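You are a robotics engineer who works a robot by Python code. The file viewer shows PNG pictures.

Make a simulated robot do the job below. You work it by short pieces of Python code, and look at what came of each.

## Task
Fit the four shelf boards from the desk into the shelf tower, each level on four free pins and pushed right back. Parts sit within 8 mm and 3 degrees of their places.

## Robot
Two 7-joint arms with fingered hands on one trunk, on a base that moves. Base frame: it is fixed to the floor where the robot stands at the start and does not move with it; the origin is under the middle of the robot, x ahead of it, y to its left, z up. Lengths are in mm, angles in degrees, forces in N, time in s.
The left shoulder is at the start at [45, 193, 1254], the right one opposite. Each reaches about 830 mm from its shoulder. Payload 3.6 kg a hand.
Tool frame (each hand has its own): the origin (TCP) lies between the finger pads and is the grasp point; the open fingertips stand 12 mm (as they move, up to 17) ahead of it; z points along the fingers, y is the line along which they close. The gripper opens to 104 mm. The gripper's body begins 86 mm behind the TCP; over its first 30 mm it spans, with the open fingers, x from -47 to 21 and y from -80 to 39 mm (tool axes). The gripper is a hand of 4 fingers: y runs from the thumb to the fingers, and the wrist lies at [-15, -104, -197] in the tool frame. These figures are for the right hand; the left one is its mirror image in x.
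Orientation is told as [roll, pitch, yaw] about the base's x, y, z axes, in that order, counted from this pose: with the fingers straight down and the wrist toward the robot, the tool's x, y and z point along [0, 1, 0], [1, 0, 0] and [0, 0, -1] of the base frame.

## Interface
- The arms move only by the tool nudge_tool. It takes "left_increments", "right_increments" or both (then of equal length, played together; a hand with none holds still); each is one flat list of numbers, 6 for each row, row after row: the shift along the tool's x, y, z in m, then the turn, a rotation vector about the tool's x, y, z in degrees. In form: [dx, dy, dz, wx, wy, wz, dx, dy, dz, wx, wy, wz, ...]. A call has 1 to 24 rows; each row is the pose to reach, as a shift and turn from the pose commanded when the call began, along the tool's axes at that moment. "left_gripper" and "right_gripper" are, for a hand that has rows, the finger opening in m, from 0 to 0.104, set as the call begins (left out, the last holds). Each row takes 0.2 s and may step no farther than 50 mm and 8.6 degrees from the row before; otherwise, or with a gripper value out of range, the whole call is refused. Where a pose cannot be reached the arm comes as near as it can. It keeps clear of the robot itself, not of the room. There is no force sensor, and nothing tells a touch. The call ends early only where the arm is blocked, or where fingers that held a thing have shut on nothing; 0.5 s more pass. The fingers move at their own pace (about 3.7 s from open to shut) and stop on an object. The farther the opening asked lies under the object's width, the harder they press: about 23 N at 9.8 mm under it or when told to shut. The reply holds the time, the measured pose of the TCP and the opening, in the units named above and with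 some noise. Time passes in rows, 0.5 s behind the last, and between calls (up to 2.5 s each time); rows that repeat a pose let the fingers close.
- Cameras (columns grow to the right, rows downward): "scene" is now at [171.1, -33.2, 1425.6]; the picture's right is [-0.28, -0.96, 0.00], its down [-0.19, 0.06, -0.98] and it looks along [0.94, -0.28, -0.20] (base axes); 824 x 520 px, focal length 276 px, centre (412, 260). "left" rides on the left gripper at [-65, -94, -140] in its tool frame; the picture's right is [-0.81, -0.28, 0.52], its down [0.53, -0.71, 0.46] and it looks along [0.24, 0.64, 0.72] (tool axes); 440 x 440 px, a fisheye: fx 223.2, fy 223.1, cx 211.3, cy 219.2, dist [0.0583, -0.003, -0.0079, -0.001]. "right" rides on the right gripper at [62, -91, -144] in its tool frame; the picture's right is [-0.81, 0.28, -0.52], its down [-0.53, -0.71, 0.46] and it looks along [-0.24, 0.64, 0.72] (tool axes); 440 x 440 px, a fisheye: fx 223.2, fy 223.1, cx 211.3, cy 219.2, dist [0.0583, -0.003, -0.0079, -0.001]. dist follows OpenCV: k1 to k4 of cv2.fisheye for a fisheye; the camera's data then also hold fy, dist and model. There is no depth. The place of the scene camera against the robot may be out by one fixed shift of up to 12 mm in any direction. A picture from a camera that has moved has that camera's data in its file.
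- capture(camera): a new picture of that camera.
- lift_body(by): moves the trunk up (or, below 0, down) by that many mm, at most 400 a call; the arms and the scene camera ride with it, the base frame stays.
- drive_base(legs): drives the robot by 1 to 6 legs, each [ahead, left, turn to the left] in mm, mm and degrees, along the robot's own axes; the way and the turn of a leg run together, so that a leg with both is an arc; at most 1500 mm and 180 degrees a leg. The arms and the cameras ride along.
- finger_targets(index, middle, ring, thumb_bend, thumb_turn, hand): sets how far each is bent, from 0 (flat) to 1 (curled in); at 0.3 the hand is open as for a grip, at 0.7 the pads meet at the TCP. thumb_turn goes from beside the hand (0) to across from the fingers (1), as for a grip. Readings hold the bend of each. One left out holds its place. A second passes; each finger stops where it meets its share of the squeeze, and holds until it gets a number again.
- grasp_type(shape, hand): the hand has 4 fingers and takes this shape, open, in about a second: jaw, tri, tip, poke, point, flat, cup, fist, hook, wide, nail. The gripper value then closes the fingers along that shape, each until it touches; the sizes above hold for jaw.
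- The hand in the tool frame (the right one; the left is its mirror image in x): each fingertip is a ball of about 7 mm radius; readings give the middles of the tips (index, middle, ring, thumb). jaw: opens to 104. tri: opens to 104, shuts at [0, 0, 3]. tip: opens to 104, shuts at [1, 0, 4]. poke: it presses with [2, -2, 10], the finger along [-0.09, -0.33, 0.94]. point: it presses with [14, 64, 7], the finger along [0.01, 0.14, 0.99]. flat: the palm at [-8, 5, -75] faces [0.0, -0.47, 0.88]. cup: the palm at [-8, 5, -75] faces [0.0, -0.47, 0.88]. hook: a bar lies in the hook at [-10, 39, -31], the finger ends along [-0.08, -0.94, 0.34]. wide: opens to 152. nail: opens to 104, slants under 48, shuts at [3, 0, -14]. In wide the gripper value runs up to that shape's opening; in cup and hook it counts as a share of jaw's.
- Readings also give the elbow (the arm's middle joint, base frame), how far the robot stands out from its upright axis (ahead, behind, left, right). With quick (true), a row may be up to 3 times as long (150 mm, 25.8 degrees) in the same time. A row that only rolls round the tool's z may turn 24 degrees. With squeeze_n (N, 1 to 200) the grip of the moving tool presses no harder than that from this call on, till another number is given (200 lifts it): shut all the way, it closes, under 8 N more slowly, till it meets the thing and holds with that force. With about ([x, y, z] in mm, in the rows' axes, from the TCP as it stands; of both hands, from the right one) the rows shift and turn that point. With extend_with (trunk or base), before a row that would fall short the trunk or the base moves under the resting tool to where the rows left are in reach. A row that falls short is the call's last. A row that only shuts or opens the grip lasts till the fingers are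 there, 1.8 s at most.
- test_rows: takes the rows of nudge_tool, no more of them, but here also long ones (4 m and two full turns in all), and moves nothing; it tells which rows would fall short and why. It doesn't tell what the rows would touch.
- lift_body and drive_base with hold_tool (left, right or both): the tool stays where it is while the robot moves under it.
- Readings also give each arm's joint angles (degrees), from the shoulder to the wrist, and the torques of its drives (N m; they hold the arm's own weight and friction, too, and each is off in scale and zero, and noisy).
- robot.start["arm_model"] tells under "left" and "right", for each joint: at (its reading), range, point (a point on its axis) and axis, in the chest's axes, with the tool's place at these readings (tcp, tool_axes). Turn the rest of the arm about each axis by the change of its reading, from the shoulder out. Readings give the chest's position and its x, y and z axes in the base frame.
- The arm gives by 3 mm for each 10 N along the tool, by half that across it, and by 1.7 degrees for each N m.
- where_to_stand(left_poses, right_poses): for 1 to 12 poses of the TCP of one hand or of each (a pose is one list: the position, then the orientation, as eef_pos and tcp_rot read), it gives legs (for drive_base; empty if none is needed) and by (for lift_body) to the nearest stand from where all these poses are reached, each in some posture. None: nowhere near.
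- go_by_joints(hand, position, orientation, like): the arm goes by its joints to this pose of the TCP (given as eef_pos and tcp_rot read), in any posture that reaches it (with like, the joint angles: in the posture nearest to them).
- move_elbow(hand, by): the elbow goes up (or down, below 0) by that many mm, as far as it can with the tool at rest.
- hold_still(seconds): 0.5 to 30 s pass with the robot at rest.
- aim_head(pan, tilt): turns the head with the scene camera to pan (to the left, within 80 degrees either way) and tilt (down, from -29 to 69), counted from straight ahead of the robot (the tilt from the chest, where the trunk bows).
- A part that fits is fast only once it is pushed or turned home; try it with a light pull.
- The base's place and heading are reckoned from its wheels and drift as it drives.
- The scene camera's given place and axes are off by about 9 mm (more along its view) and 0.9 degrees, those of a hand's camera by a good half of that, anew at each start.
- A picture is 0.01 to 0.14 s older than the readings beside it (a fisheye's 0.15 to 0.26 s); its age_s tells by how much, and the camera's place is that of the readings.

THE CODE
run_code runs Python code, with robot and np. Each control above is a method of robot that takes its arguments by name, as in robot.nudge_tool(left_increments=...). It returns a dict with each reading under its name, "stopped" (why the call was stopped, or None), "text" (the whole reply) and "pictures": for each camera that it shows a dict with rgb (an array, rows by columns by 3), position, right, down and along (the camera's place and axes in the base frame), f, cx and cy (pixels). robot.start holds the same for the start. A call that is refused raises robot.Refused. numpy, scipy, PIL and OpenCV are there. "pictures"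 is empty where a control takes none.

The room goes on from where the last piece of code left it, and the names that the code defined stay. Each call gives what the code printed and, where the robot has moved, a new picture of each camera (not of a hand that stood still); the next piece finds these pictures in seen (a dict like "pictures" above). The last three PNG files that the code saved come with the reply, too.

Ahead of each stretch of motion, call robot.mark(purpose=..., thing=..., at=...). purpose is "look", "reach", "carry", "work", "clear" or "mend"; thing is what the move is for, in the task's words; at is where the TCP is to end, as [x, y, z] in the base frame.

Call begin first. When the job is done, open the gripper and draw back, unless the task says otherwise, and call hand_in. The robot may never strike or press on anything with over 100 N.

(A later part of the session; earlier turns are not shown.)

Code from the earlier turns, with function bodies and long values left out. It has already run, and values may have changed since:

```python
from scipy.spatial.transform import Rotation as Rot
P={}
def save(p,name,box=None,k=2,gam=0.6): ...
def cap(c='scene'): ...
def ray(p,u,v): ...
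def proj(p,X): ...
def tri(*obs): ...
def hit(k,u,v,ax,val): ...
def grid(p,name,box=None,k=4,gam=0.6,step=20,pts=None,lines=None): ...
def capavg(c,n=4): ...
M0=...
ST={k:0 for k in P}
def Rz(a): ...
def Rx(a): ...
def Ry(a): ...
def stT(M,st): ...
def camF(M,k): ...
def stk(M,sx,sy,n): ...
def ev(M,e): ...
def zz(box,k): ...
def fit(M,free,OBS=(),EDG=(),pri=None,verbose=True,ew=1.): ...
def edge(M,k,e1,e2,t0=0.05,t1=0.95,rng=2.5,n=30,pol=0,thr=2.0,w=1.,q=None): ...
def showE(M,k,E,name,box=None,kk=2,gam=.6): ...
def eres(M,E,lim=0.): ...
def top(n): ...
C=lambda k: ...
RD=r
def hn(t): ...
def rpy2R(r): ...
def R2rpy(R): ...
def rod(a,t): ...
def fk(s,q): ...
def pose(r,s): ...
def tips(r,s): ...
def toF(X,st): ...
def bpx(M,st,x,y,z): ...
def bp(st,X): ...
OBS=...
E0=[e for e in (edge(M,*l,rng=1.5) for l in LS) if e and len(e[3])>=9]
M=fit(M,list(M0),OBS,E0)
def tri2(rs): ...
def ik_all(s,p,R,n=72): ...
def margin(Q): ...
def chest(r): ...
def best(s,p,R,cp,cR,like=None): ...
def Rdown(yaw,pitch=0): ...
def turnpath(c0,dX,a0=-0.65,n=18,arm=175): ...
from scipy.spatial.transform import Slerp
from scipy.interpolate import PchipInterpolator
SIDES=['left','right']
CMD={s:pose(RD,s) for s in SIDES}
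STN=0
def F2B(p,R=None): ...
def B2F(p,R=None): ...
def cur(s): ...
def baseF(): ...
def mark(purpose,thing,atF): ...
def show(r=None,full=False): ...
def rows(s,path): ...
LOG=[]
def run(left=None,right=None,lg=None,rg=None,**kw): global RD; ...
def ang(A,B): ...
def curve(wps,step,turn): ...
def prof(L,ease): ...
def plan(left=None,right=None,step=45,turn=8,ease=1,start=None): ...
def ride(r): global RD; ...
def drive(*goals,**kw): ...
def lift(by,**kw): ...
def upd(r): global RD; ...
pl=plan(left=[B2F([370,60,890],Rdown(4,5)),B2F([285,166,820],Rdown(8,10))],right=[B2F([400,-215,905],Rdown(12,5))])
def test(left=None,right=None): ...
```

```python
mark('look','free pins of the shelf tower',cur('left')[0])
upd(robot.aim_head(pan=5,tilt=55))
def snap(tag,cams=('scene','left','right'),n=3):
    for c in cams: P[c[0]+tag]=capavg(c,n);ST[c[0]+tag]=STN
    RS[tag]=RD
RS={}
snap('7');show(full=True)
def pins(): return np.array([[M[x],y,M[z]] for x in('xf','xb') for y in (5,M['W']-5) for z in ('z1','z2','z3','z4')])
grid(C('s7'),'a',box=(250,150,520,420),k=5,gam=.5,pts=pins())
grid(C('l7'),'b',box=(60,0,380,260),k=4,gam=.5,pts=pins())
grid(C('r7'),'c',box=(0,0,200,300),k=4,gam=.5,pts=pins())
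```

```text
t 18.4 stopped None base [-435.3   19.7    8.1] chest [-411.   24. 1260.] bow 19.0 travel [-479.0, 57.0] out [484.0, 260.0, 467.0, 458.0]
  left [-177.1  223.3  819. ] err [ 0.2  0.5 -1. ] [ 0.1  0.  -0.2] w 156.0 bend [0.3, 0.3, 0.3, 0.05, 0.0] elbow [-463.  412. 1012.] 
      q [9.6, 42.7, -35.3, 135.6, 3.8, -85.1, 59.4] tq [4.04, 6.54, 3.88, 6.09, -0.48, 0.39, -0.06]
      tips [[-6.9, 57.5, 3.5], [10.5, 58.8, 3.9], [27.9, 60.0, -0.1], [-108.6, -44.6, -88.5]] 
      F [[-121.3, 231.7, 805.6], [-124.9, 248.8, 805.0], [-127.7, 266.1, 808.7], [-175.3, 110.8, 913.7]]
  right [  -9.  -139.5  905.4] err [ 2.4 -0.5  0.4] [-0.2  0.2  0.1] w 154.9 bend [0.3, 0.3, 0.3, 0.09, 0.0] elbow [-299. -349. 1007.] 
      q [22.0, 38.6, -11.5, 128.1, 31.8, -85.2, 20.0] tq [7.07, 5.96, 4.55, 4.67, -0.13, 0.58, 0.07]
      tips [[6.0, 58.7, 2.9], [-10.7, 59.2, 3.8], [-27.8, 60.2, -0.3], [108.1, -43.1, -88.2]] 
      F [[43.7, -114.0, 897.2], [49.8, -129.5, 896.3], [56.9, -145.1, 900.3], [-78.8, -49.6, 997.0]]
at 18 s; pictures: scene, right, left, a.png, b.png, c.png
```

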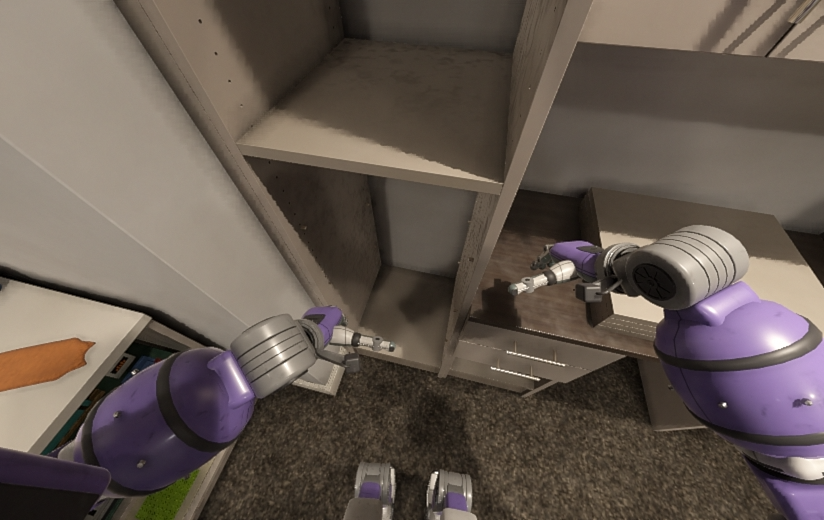

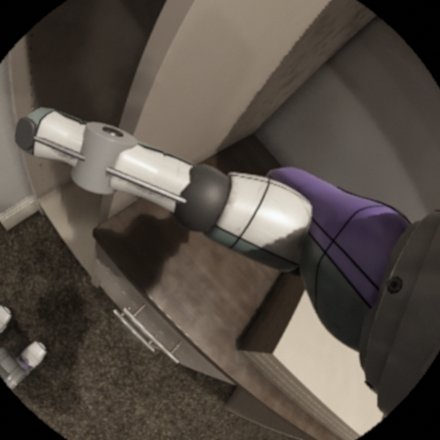

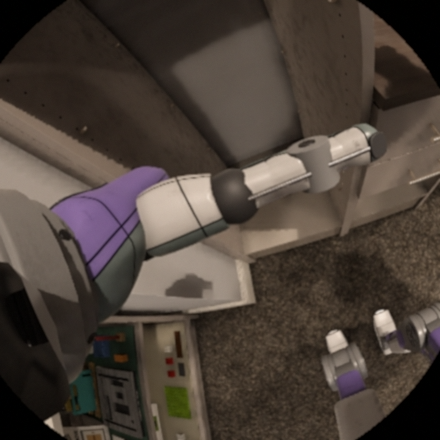

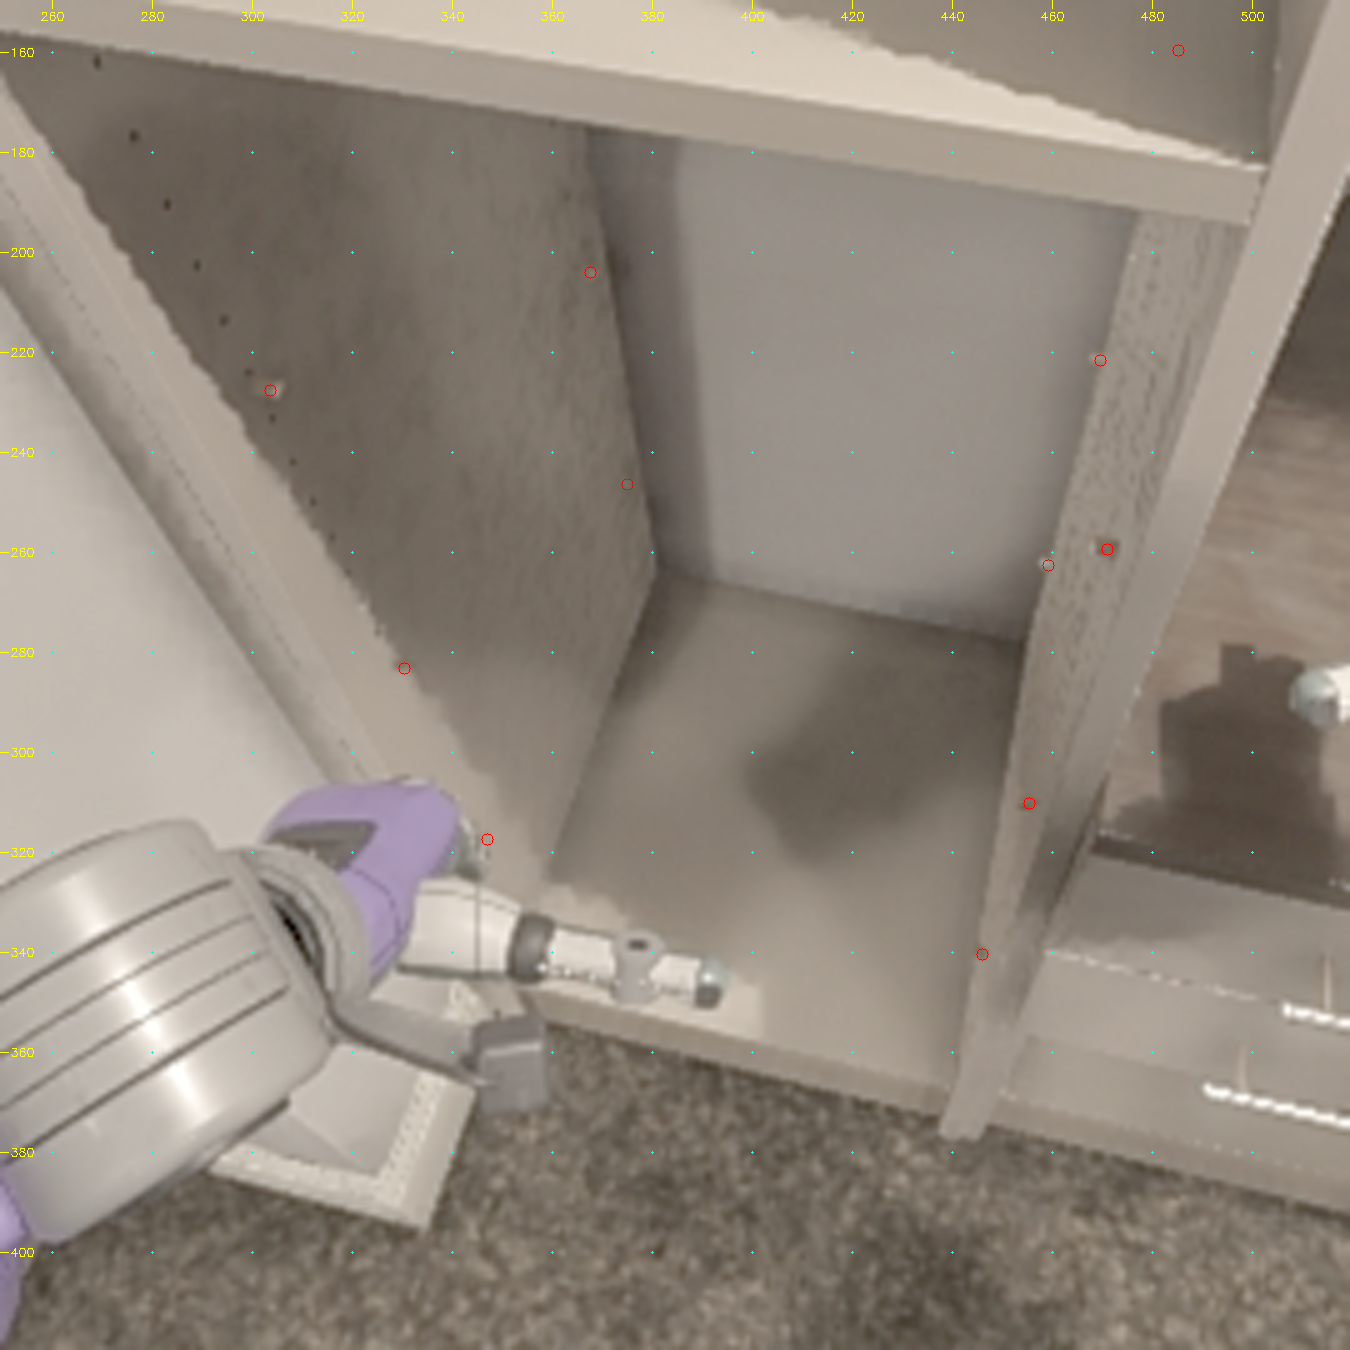

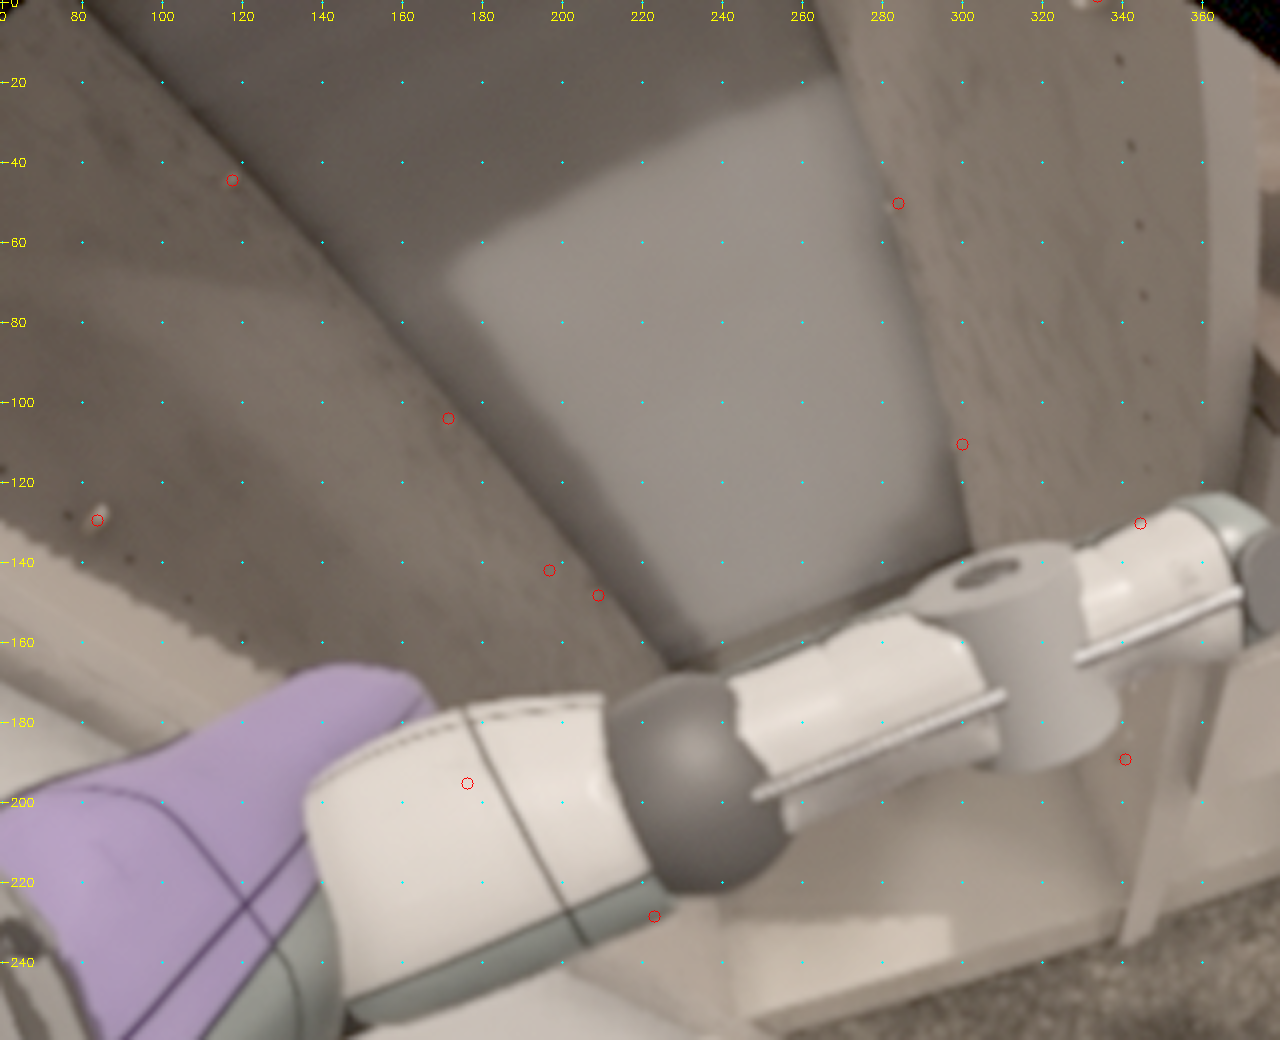

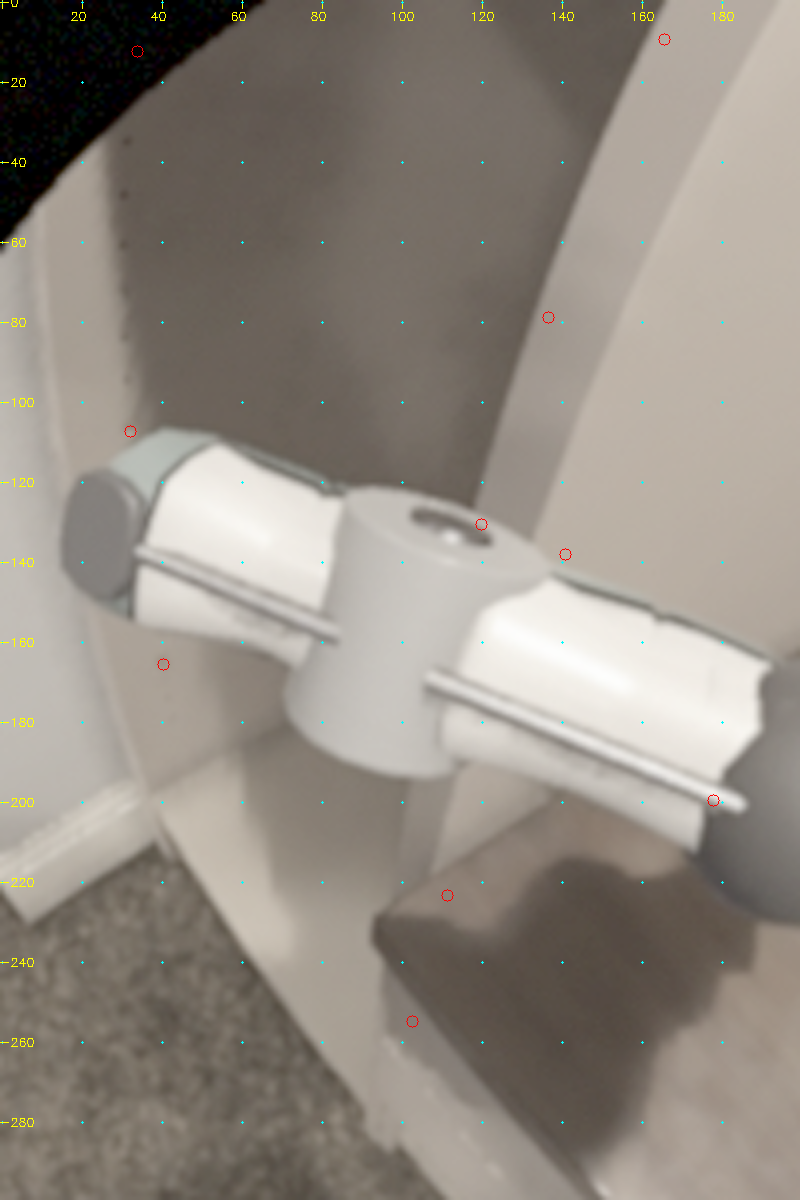

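```python
a=zz((250,150),5);b=zz((60,0),4)
OBS=[(k,e.replace('W-5','W-py').replace(',5,z',',py,z'),uv) for k,e,uv in OBS]
M['py']=M0['py']=7.
for i,q in enumerate([(97,62),(133,136),(167,204),(197,265),(224,320),(249,372),(272,418),(293,462),(313,501)]): OBS.append(('s7',f'xh,W,zh-{i+9}*hp',a(*q)))
print([hit(C('l7'),*b(*q),1,0) for q in [(1120,60),(1131,146),(1139,224),(1144,296),(1146,359),(1147,417)]],hit(C('s7'),*a(97,62),1,M['W']),M['zh']-9*32)
print([hit(C('l7'),*b(*q),1,M['W']) for q in [(68,516),(130,559),(188,599),(243,638)]])
mark('reach','top shelf boards',[60,-680,905])
drive([-440,-300,3],[-350,-505,5])
upd(robot.aim_head(pan=-5,tilt=50))
show(full=True)
STN=1
for k in ['yaw','ox','oy']: M[k+'1']=M[k]
snap('8')
def LL(es): return [(ev(M,a),ev(M,b)) for a,b in es]
DESK=[('xd,yd0,zd','xd,yd1,zd'),('xw,yd0,zd','xw,yd1,zd'),('xd,yd0,zd','xw,yd0,zd'),('xd,yd1,zd','xw,yd1,zd'),('0,-t,zd','0,-t,1400'),('0,0,zd','0,0,1400')]
grid(C('s8'),'a',k=2,gam=.7,step=40,lines=LL(top(4)+DESK))
```

```text
[array([ 48.8,   0. , 850.9]), array([ 49.8,   0. , 818.2]), array([ 49.8,   0. , 786.2]), array([ 49.8,   0. , 753.6]), array([ 50.3,   0. , 721.6]), array([ 50.4,   0. , 689. ])] [  45.7  387.  1046.5] 1046.4892969884017
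[array([ 44.6, 387. , 885.2]), array([ 44.8, 387. , 853.8]), array([ 45.1, 387. , 822.3]), array([ 44.7, 387. , 790. ])]
t 25.1 stopped None base [-353.4 -507.9    4.4] chest [-328. -508. 1262.] bow 19.0 travel [-479.0, 57.0] out [484.0, 260.0, 467.0, 458.0]
  left [ -81.7 -320.3  819.2] err [-0.3  1.7  0.2] [ 0.1  0.  -0.2] w 156.7 bend [0.3, 0.3, 0.3, 0.03, 0.0] elbow [-356. -118. 1011.] 
      q [9.6, 42.7, -35.3, 135.6, 3.8, -85.1, 59.4] tq [4.53, 6.52, 3.52, 5.73, -0.51, 0.33, -0.05]
      tips [[-6.9, 57.5, 3.5], [10.5, 58.8, 3.9], [27.9, 60.0, -0.1], [-106.6, -44.9, -90.0]] 
      F [[-25.5, -314.9, 805.9], [-28.1, -297.7, 805.2], [-30.0, -280.3, 809.0], [-86.8, -430.6, 915.6]]
  right [  64.9 -692.9  905.8] err [ 2.8 -1.   1.7] [-0.2  0.2  0.1] w 156.1 bend [0.3, 0.3, 0.3, 0.06, 0.0] elbow [-237. -883. 1010.] 
      q [22.0, 38.6, -11.5, 128.1, 31.8, -85.2, 20.0] tq [7.38, 5.88, 4.43, 4.69, -0.04, 0.55, 0.01]
      tips [[6.0, 58.7, 2.9], [-10.7, 58.5, 3.1], [-27.8, 60.2, -0.3], [108.7, -43.4, -88.2]] 
      F [[118.9, -670.4, 897.6], [123.5, -686.5, 897.4], [130.3, -702.3, 900.6], [-0.0, -598.8, 997.6]]
at 25 s; pictures: scene, right, left, a.png
```

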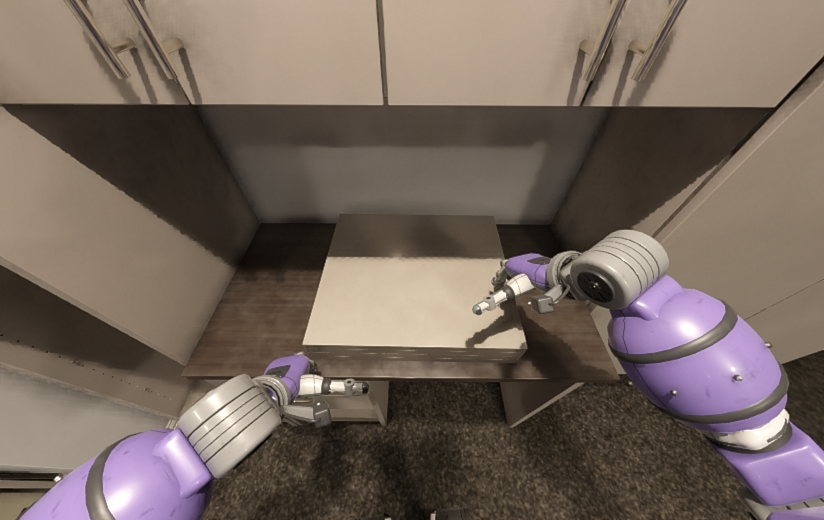

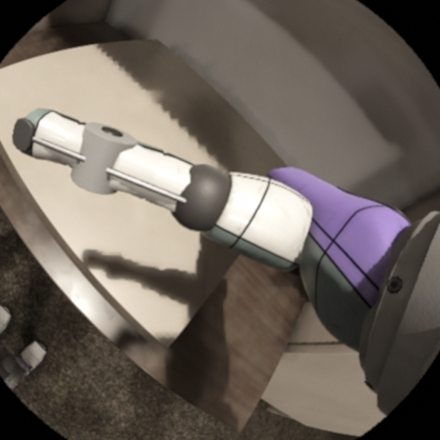

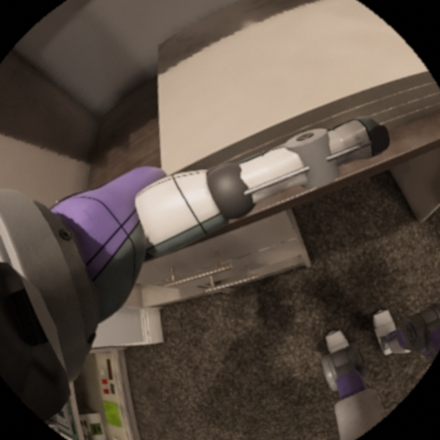

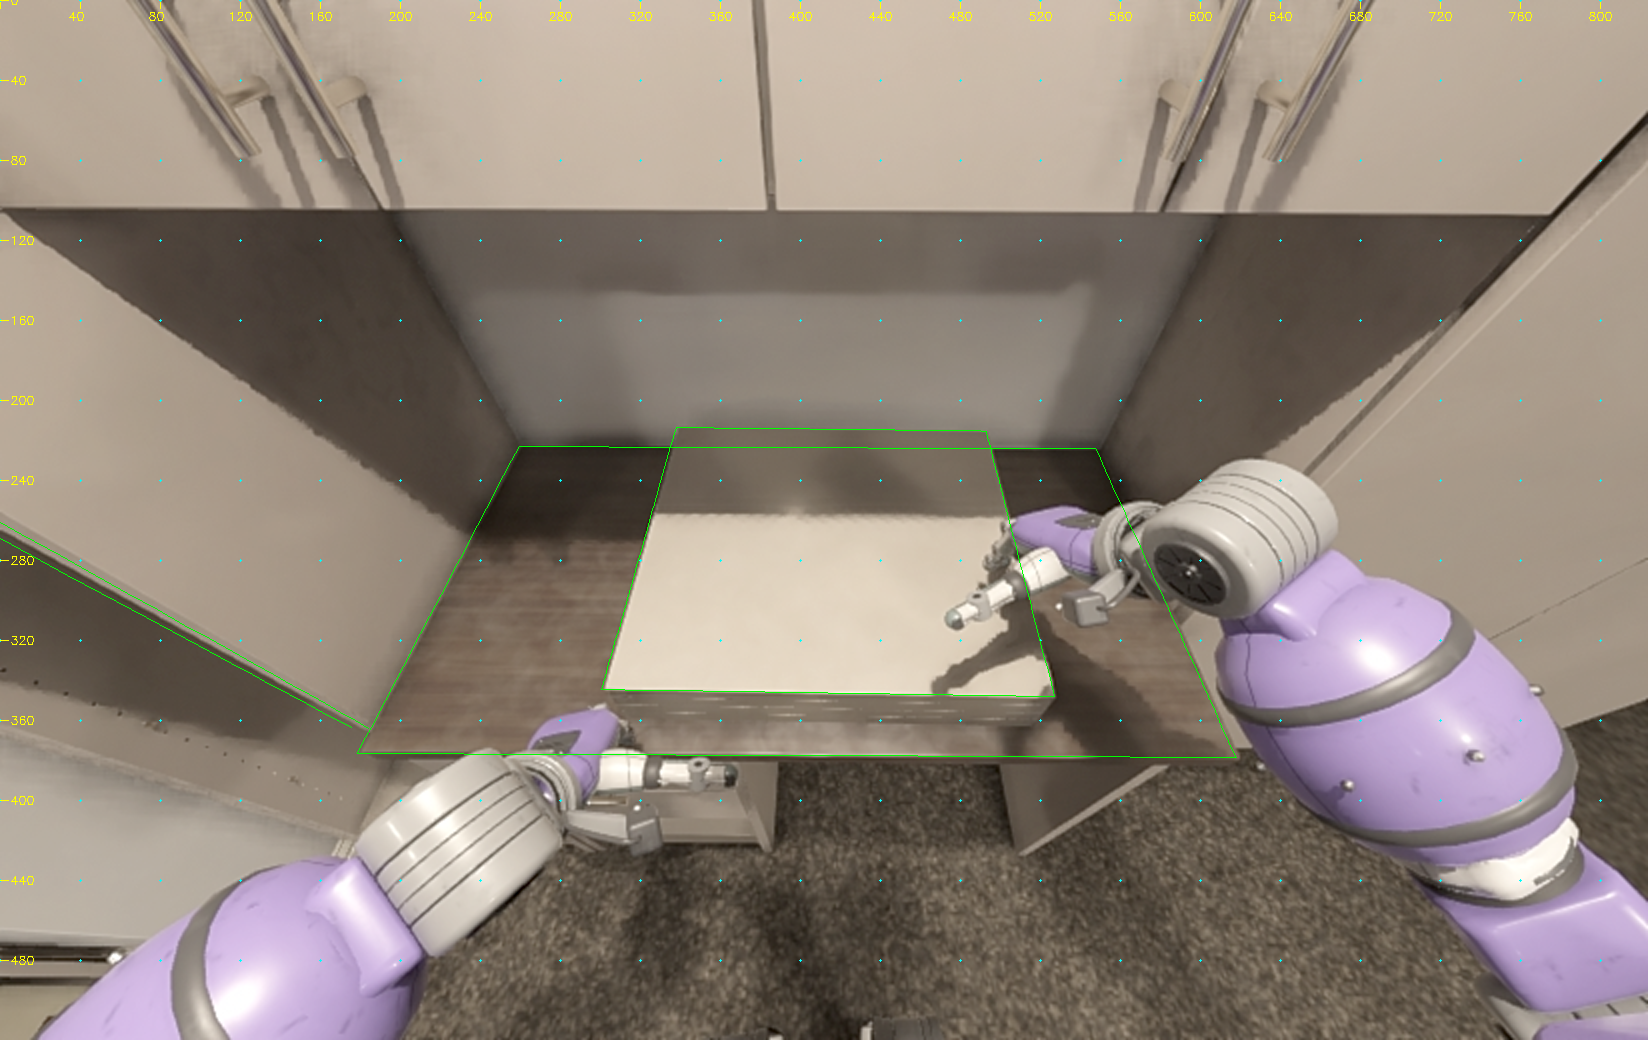

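```python
for i,q in enumerate([(1120,60),(1131,146),(1139,224),(1144,296),(1146,359),(1147,417)]): OBS.append(('l7',f'xh,0,zh-{i+15}*hp',b(*q)))
for i,q in enumerate([(68,516),(130,559),(188,599),(243,638)]): OBS.append(('l7',f'xh,W,zh-{i+14}*hp',b(*q)))
OBS+=[('l7','xf,W-py,z3',b(97,518)),('l7','xb,W-py,z3',b(233,179)),('l7','xb,py,z3',b(891,206)),('l7','0,0,0',b(1120,945)),('s7','0,0,0',a(941,1136)),('s7','xf,W-py,z3',a(273,390)),('s7','xf,py,z3',a(1106,548))]
LS2=[]
for k in ['s8','r8','l8','r7','s7']: LS2+=[(k,*e) for e in top(4)+DESK[:2]+[('stk(-1,1,0)','stk(-1,-1,0)')]]
LS2+=[('r8',*DESK[3]),('r7',*DESK[2]),('r7','0,0,800','0,0,1050'),('r7','0,-t,800','0,-t,1050'),('s7','0,0,800','0,0,1300'),('s7','0,-t,800','0,-t,1300'),('s7','sf,0,zA','sf,W,zA'),('s7','sf,0,zA-th','sf,W,zA-th'),('l7','0,0,660','0,0,860'),('s8','0,0,800','0,0,1200')]
FREE=list(M0)+['yaw1','ox1','oy1']
for it,rng in enumerate([4,2]):
    E1=[e for e in (edge(M,*l,rng=rng) for l in LS2) if e and len(e[3])>=10]
    M=fit(M,FREE,OBS,E0+E1,verbose=it)
eres(M,E0+E1,0.6)
grid(C('l8'),'a',box=(120,0,440,260),k=4,gam=.7,step=40,lines=LL(top(4)+DESK[:1]+[(f'stk(-1,0,{i})',f'stk(-1,-1,{i})') for i in range(4)]))
grid(C('r8'),'b',k=3,gam=.7,step=40,lines=LL(top(4)+DESK))
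```

```text
yaw=-7.89±0.04; ox=432.98±0.76; oy=-79.49±0.40; W=390.08±0.79; t=18.91±0.16; D=442.07±1.75; sf=2.77±0.51; zA=1107.87±0.80; th=19.53±0.12; zB=1602.64±0.95; zC=1858.00±1.51; xf=45.22±0.85; xb=392.08±2.25; z4=1347.95±0.75; z3=874.57±1.38; z2=623.76±3.78; z1=365.35±7.44; xd=-27.81±0.50; zd=758.63±1.21; yd0=-19.81±0.53; yd1=-932.26±1.99; xw=439.83±1.29; bx=199.52±0.74; by=-508.41±0.93; byaw=-0.67±0.06; bw=437.76±0.87; bd=386.34±0.86; xh=45.79±0.40; zh=1335.18±0.70; hp=32.19±0.06; xu=100.00±300.00; zu=1200.00±300.00; scenetx=-5.47±0.38; scenety=-3.02±0.35; scenetz=0.73±0.26; scenerx=-0.24±0.03; scenery=-0.28±0.03; scenerz=-0.52±0.02; lefttx=-10.60±0.52; leftty=-2.06±0.45; lefttz=-7.68±0.89; leftrx=0.30±0.07; leftry=0.59±0.06; leftrz=0.14±0.06; righttx=0.12±0.41; rightty=-5.08±0.52; righttz=3.83±0.93; rightrx=-0.04±0.07; rightry=0.32±0.07; rightrz=-0.19±0.04; sbx=-6.55±0.55; sby=-2.29±0.55; sbz=0.69±0.78; py=6.82±0.41; yaw1=-8.07±0.06; ox1=433.47±0.92; oy1=-81.42±1.07 rms 2.45
r0 stk(1,1,4) | stk(-1,1,4) 26 0.6 0.21
s0 0,-t,1100 | 0,-t,1590 25 -0.4 0.57
s3 0,-t,1350 | 0,-t,2000 21 -0.99 0.06
l8 stk(-1,1,0) | stk(-1,-1,0) 10 0.96 0.2
at 25 s; pictures: a.png, b.png
```

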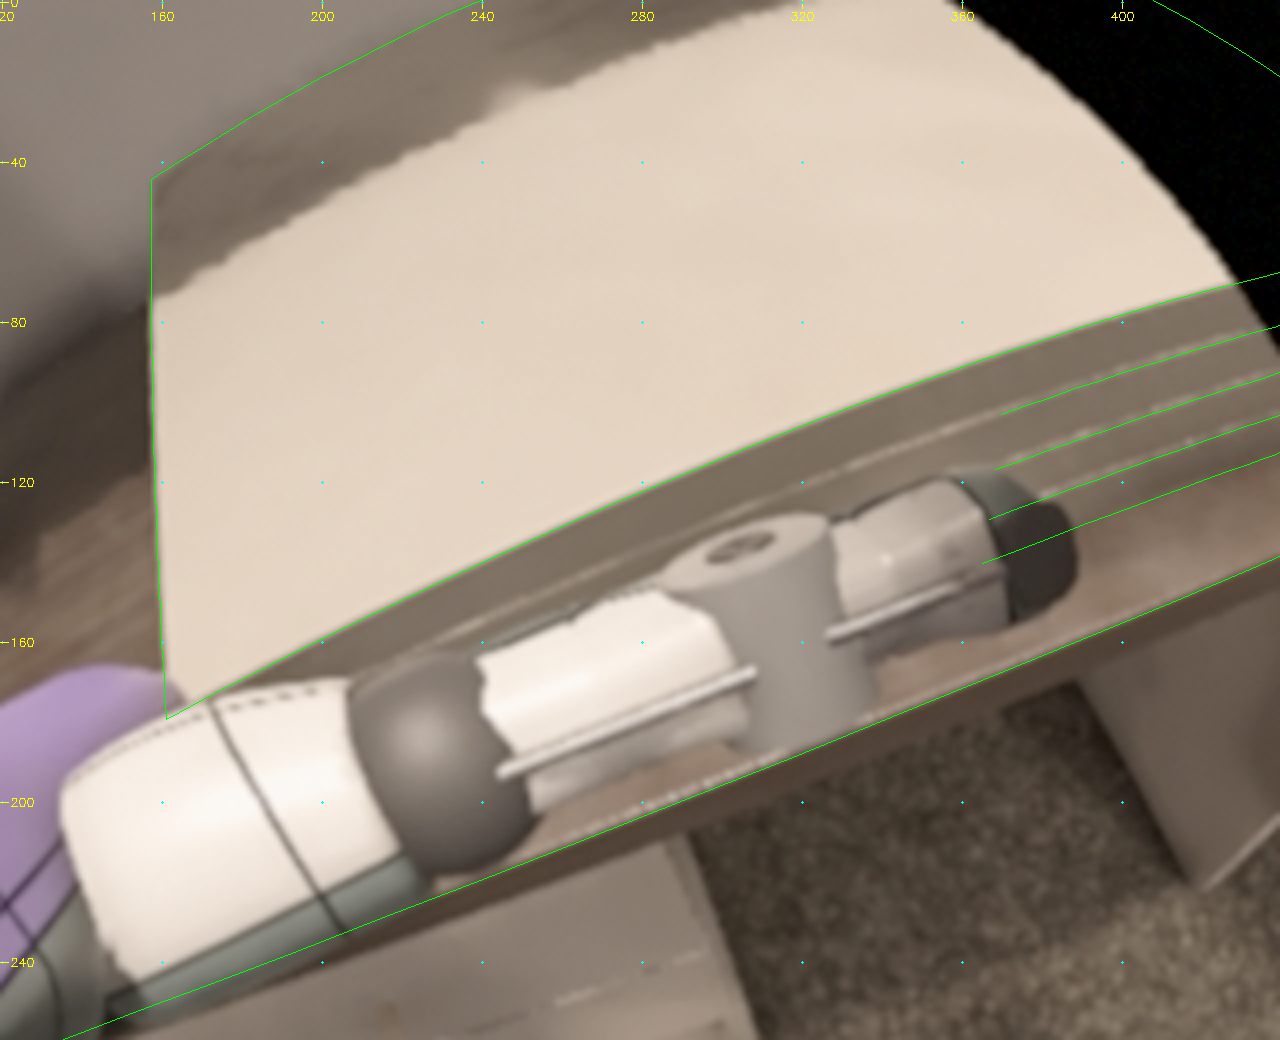

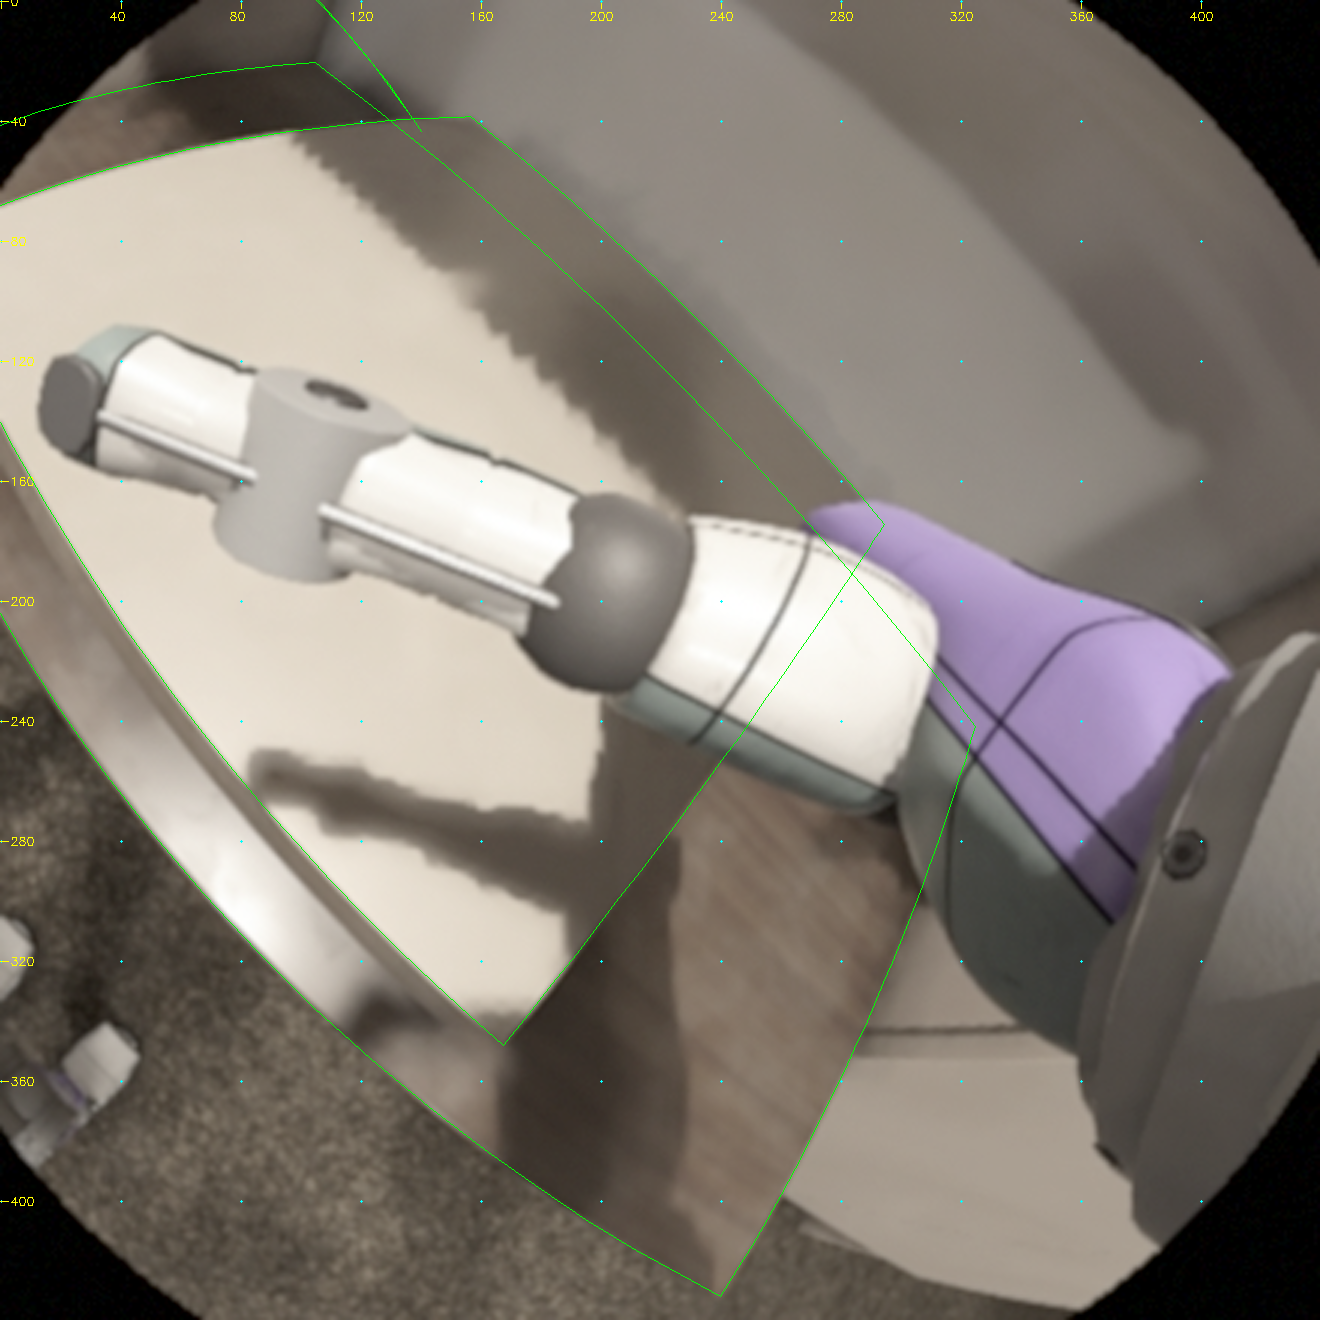

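```python
bad=[]
for o in OBS:
    d=proj(camF(M,o[0]),ev(M,o[1]))[0]-o[2]
    if np.linalg.norm(d)>2: print(o[:2],d)
    if np.linalg.norm(d)>4: bad.append(o)
OBS=[o for o in OBS if o not in bad]
M=fit(M,FREE,OBS,E0+E1)
for s in SIDES: CMD[s]=pose(RD,s)
TIP={'right':np.array([6,58.7,3.]),'left':np.array([-6.9,57.5,3.5])}
def tp(s,X,R): return (np.array(X,float)-R@TIP[s],R)
def turnpath(c0,dX,a0,us,arm=172,off=201):
    out=[];v0=dX/0.637
    for u in us:
        um=(np.arange(50)+.5)/50*u;th=np.radians(a0+(-90-a0)*um);w=-v0*(1-um)*np.pi/2*u/50
        c=np.array(c0,float)+[np.sum(w*np.cos(th)),np.sum(w*np.sin(th)),0];t=a0+(-90-a0)*u
        out.append(dict(c=c,th=t,left=tp('left',c+Rz(t)@np.array([-off,arm,0]),Rdown(2-15*u,0)),right=tp('right',c+Rz(t)@np.array([off,-arm,0]),Rdown(6+30*u,0))))
    return out
ZT=M['zd']+4*M['th'];zb=ZT-26
T0=turnpath([M['bx'],M['by'],zb],65,M['byaw'],[0])[0]
pl=plan(left=[(T0['left'][0]+[-9,0,0],T0['left'][1])],right=[(T0['right'][0]+[-40,0,62],T0['right'][1]),(T0['right'][0]+[6,0,42],T0['right'][1]),(T0['right'][0]+[8,0,0],T0['right'][1])])
TT=turnpath([M['bx'],M['by'],zb],65,M['byaw'],np.linspace(0,1,10))
ok=test(left=pl['left']+[t['left'] for t in TT],right=pl['right']+[t['right'] for t in TT])
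print(ok,[ (p+R@TIP['right']).round(0) for p,R in pl['right']])
```

```text
('r0', 'stk(-1,1,4)') [ 1.84  -2.504]
('r0', 'xd,yd0,zd') [-2.192 -0.527]
('l0', 'sf,0,zA') [ 2.89  -1.832]
('l0', 'sf,0,zA-th') [ 2.378 -0.048]
('l0', 'bpx(M,0,478.00,-1.30,978.20)') [-0.324 -2.022]
('l0', 'bpx(M,0,360.20,-11.30,980.30)') [-1.85   1.083]
('l7', 'xb,py,z3') [-30.34  -81.095]
yaw=-7.88±0.04; ox=432.94±0.76; oy=-79.51±0.40; W=389.96±0.79; t=18.91±0.16; D=441.92±1.75; sf=2.74±0.51; zA=1107.93±0.80; th=19.53±0.12; zB=1602.54±0.95; zC=1857.81±1.51; xf=44.98±0.82; xb=392.59±2.20; z4=1347.92±0.75; z3=875.25±1.35; z2=624.39±3.74; z1=366.16±7.42; xd=-27.81±0.51; zd=758.62±1.21; yd0=-19.80±0.54; yd1=-932.22±1.99; xw=439.78±1.29; bx=199.49±0.74; by=-508.39±0.93; byaw=-0.67±0.06; bw=437.73±0.87; bd=386.29±0.86; xh=45.77±0.40; zh=1335.16±0.70; hp=32.19±0.06; xu=100.00±300.00; zu=1200.00±300.00; scenetx=-5.47±0.38; scenety=-3.02±0.35; scenetz=0.70±0.26; scenerx=-0.24±0.03; scenery=-0.28±0.03; scenerz=-0.51±0.02; lefttx=-10.61±0.52; leftty=-2.12±0.45; lefttz=-7.71±0.89; leftrx=0.29±0.07; leftry=0.59±0.06; leftrz=0.15±0.06; righttx=0.11±0.41; rightty=-5.08±0.52; righttz=3.84±0.93; rightrx=-0.04±0.07; rightry=0.32±0.07; rightrz=-0.20±0.04; sbx=-6.52±0.55; sby=-2.33±0.55; sbz=0.64±0.78; py=6.89±0.39; yaw1=-8.07±0.06; ox1=433.48±0.92; oy1=-81.46±1.07 rms 0.4
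True [array([ 139., -669.,  898.]), array([ 181., -672.,  896.]), array([ 224., -675.,  893.]), array([ 265., -678.,  889.]), array([ 307., -680.,  882.]), array([ 348., -682.,  875.]), array([ 389., -683.,  864.]), array([ 406., -683.,  832.]), array([ 406., -683.,  811.])]
at 25 s; pictures: scene
```

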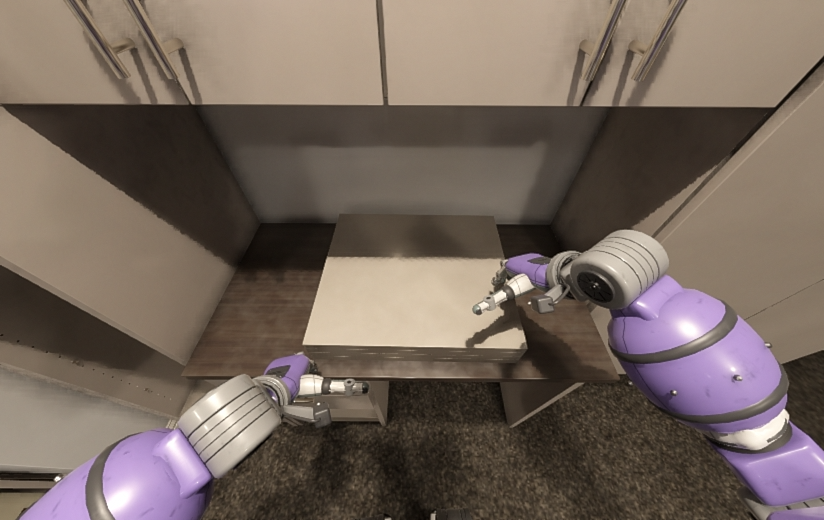

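```python
def seq(*segs):
    out={};st={}
    for sg in segs:
        p=plan(start=dict(st),**sg)
        for s in p: out.setdefault(s,[]).extend(p[s]);st[s]=p[s][-1]
    return out
def off(pr,d): return (pr[0]+np.array(d,float),pr[1])
mark('reach','top two shelf boards',T0['right'][0]+[8,0,0])
pl=seq(dict(left=[off(T0['left'],[-14,0,0])],right=[off(T0['right'],[-60,0,62]),off(T0['right'],[5,0,50])]),dict(left=[off(T0['left'],[-9,0,0])],right=[off(T0['right'],[9,0,30]),off(T0['right'],[8,0,0])],step=20,ease=0))
run(**pl);show(full=True);TQ0=RD
snap('9')
grid(C('s9'),'a',box=(260,170,600,420),k=4,gam=.7,step=40)
```

```text
t 28.0 stopped None base [-355.1 -507.1    4.6] chest [-330. -507. 1262.] bow 19.0 travel [-479.0, 57.0] out [762.0, 260.0, 477.0, 320.0]
  left [ -66.7 -330.2  813.7] err [-0.5 -1.  -0.5] [-0.1  0.3 -0. ] w 156.7 bend [0.3, 0.3, 0.3, 0.03, 0.0] elbow [-369. -107. 1018.] 
      q [7.6, 45.4, -38.7, 134.2, -4.8, -71.0, 55.8] tq [3.56, 6.31, 3.6, 6.43, -0.52, 0.4, -0.06]
      tips [[-6.9, 57.5, 3.5], [10.5, 58.8, 3.9], [27.9, 60.0, -0.1], [-106.6, -44.9, -90.0]] 
      F [[-9.0, -335.1, 809.9], [-8.3, -317.7, 809.5], [-7.7, -300.2, 813.4], [-107.4, -438.1, 904.1]]
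  right [ 348.3 -695.3  813.6] err [-0.4 -0.5 -0.1] [-0.   0.1 -0.1] w 155.6 bend [0.3, 0.3, 0.3, 0.05, 0.0] elbow [ -31. -734. 1083.] 
      q [70.6, 12.5, -21.8, 31.6, 25.7, -43.7, -1.3] tq [15.86, 1.67, 1.87, 5.69, 0.15, 0.35, 0.06]
      tips [[6.0, 58.7, 2.9], [-10.7, 58.5, 3.1], [-27.8, 60.2, -0.3], [107.3, -44.4, -88.9]] 
      F [[406.1, -683.3, 810.6], [407.6, -700.0, 810.4], [411.1, -716.8, 813.8], [293.3, -593.1, 902.6]]
  ! left joints allow a turn about the tool's z of [290.0, -80.0]
  ! right joints allow a turn about the tool's z of [40.0, -10.0]
at 28 s; pictures: scene, right, left, a.png
```

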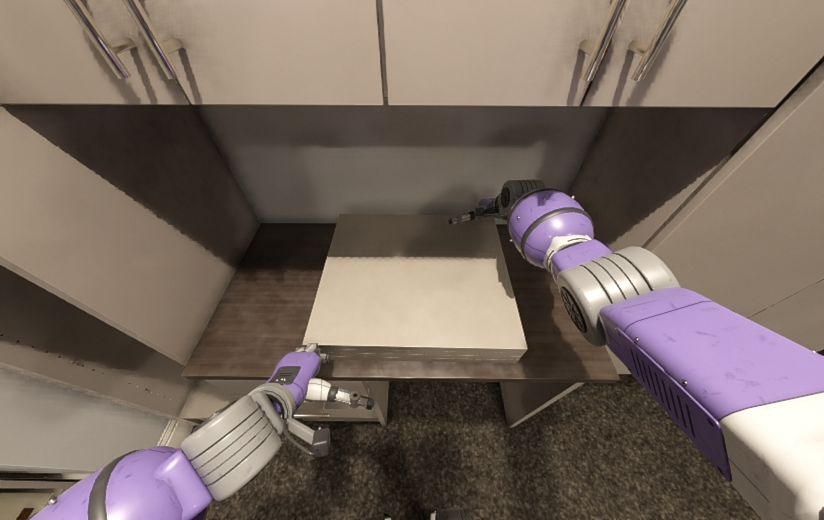

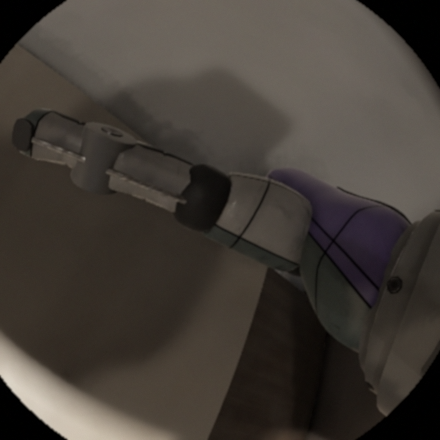

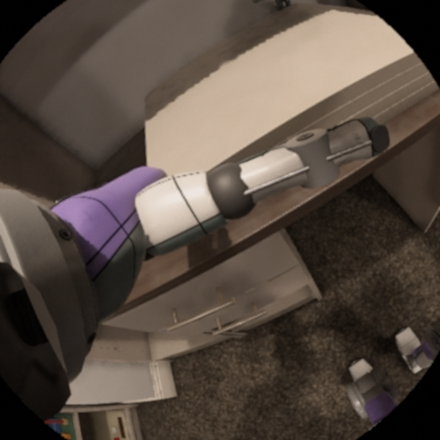

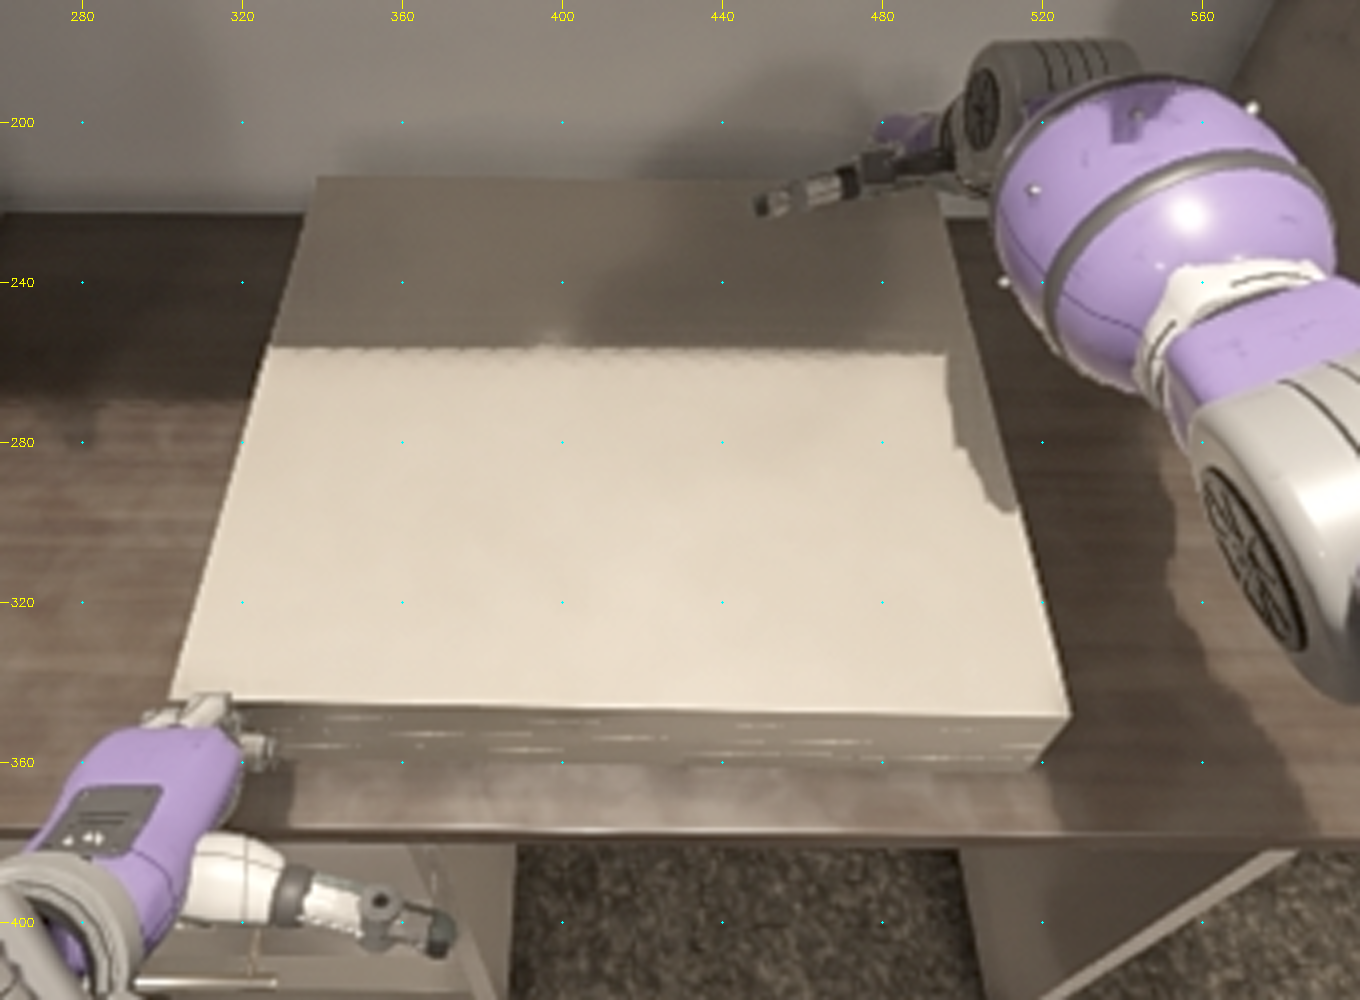

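```python
c0=[M['bx'],M['by'],zb]
TT=turnpath(c0,65,M['byaw'],[0,.015,.04,.08,.12,.16,.19,.2])
TE=turnpath(c0,65,M['byaw'],[1])[0]
mark('work','top two shelf boards',TE['right'][0])
run(left=[t['left'] for t in TT],right=[t['right'] for t in TT]);show(full=True)
snap('10')
def rect(c,th,z,a=386.3,b=437.7):
    cs=[np.array([c[0],c[1],z])+Rz(th)@np.array([sx*a/2,sy*b/2,0]) for sx,sy in[(1,1),(1,-1),(-1,-1),(-1,1)]]
    return [(cs[i],cs[(i+1)%4]) for i in range(4)]
grid(C('s10'),'a',box=(260,170,600,420),k=4,gam=.7,step=40,lines=rect(TT[-1]['c'],TT[-1]['th'],ZT))
```

```text
t 30.3 stopped None base [-355.1 -507.1    4.6] chest [-330. -507. 1262.] bow 19.0 travel [-479.0, 57.0] out [665.0, 260.0, 514.0, 404.0]
  left [ -22.9 -270.   815.4] err [-0.8 -1.2  1.2] [-0.  -0.1  0.5] w 156.5 bend [0.31, 0.31, 0.3, 0.03, 0.0] elbow [-349.  -70. 1056.] 
      q [11.5, 54.2, -32.5, 127.5, 9.1, -59.8, 51.7] tq [7.6, 7.82, 6.4, 4.82, -0.99, 1.08, 0.01]
      tips [[-5.3, 56.7, 3.6], [8.7, 57.8, 4.6], [27.9, 60.0, -0.1], [-106.6, -44.9, -90.0]] 
      F [[33.8, -275.9, 811.9], [35.0, -261.9, 810.9], [37.4, -242.7, 815.6], [-68.9, -376.2, 905.3]]
  right [ 254.1 -748.9  817.4] err [ 3.3 -0.1  3.7] [ 0.1 -1.1 -0.5] w 159.2 bend [0.23, 0.29, 0.3, 0.05, 0.0] elbow [-136. -827. 1012.] 
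      q [45.3, 28.5, -16.8, 74.0, 32.8, -56.0, -0.2] tq [5.4, 4.89, 0.37, 2.78, 0.74, -2.3, -0.31]
      tips [[6.0, 66.8, -1.3], [-11.4, 61.4, 3.1], [-28.1, 59.0, 0.4], [106.9, -44.6, -89.5]] 
      F [[318.4, -729.7, 820.0], [316.6, -747.8, 815.5], [317.5, -764.7, 818.2], [187.4, -653.2, 905.8]]
  ! left joints allow a turn about the tool's z of [260.0, -100.0]
  ! right joints allow a turn about the tool's z of [110.0, -60.0]
at 30 s; pictures: scene, right, left, a.png
```

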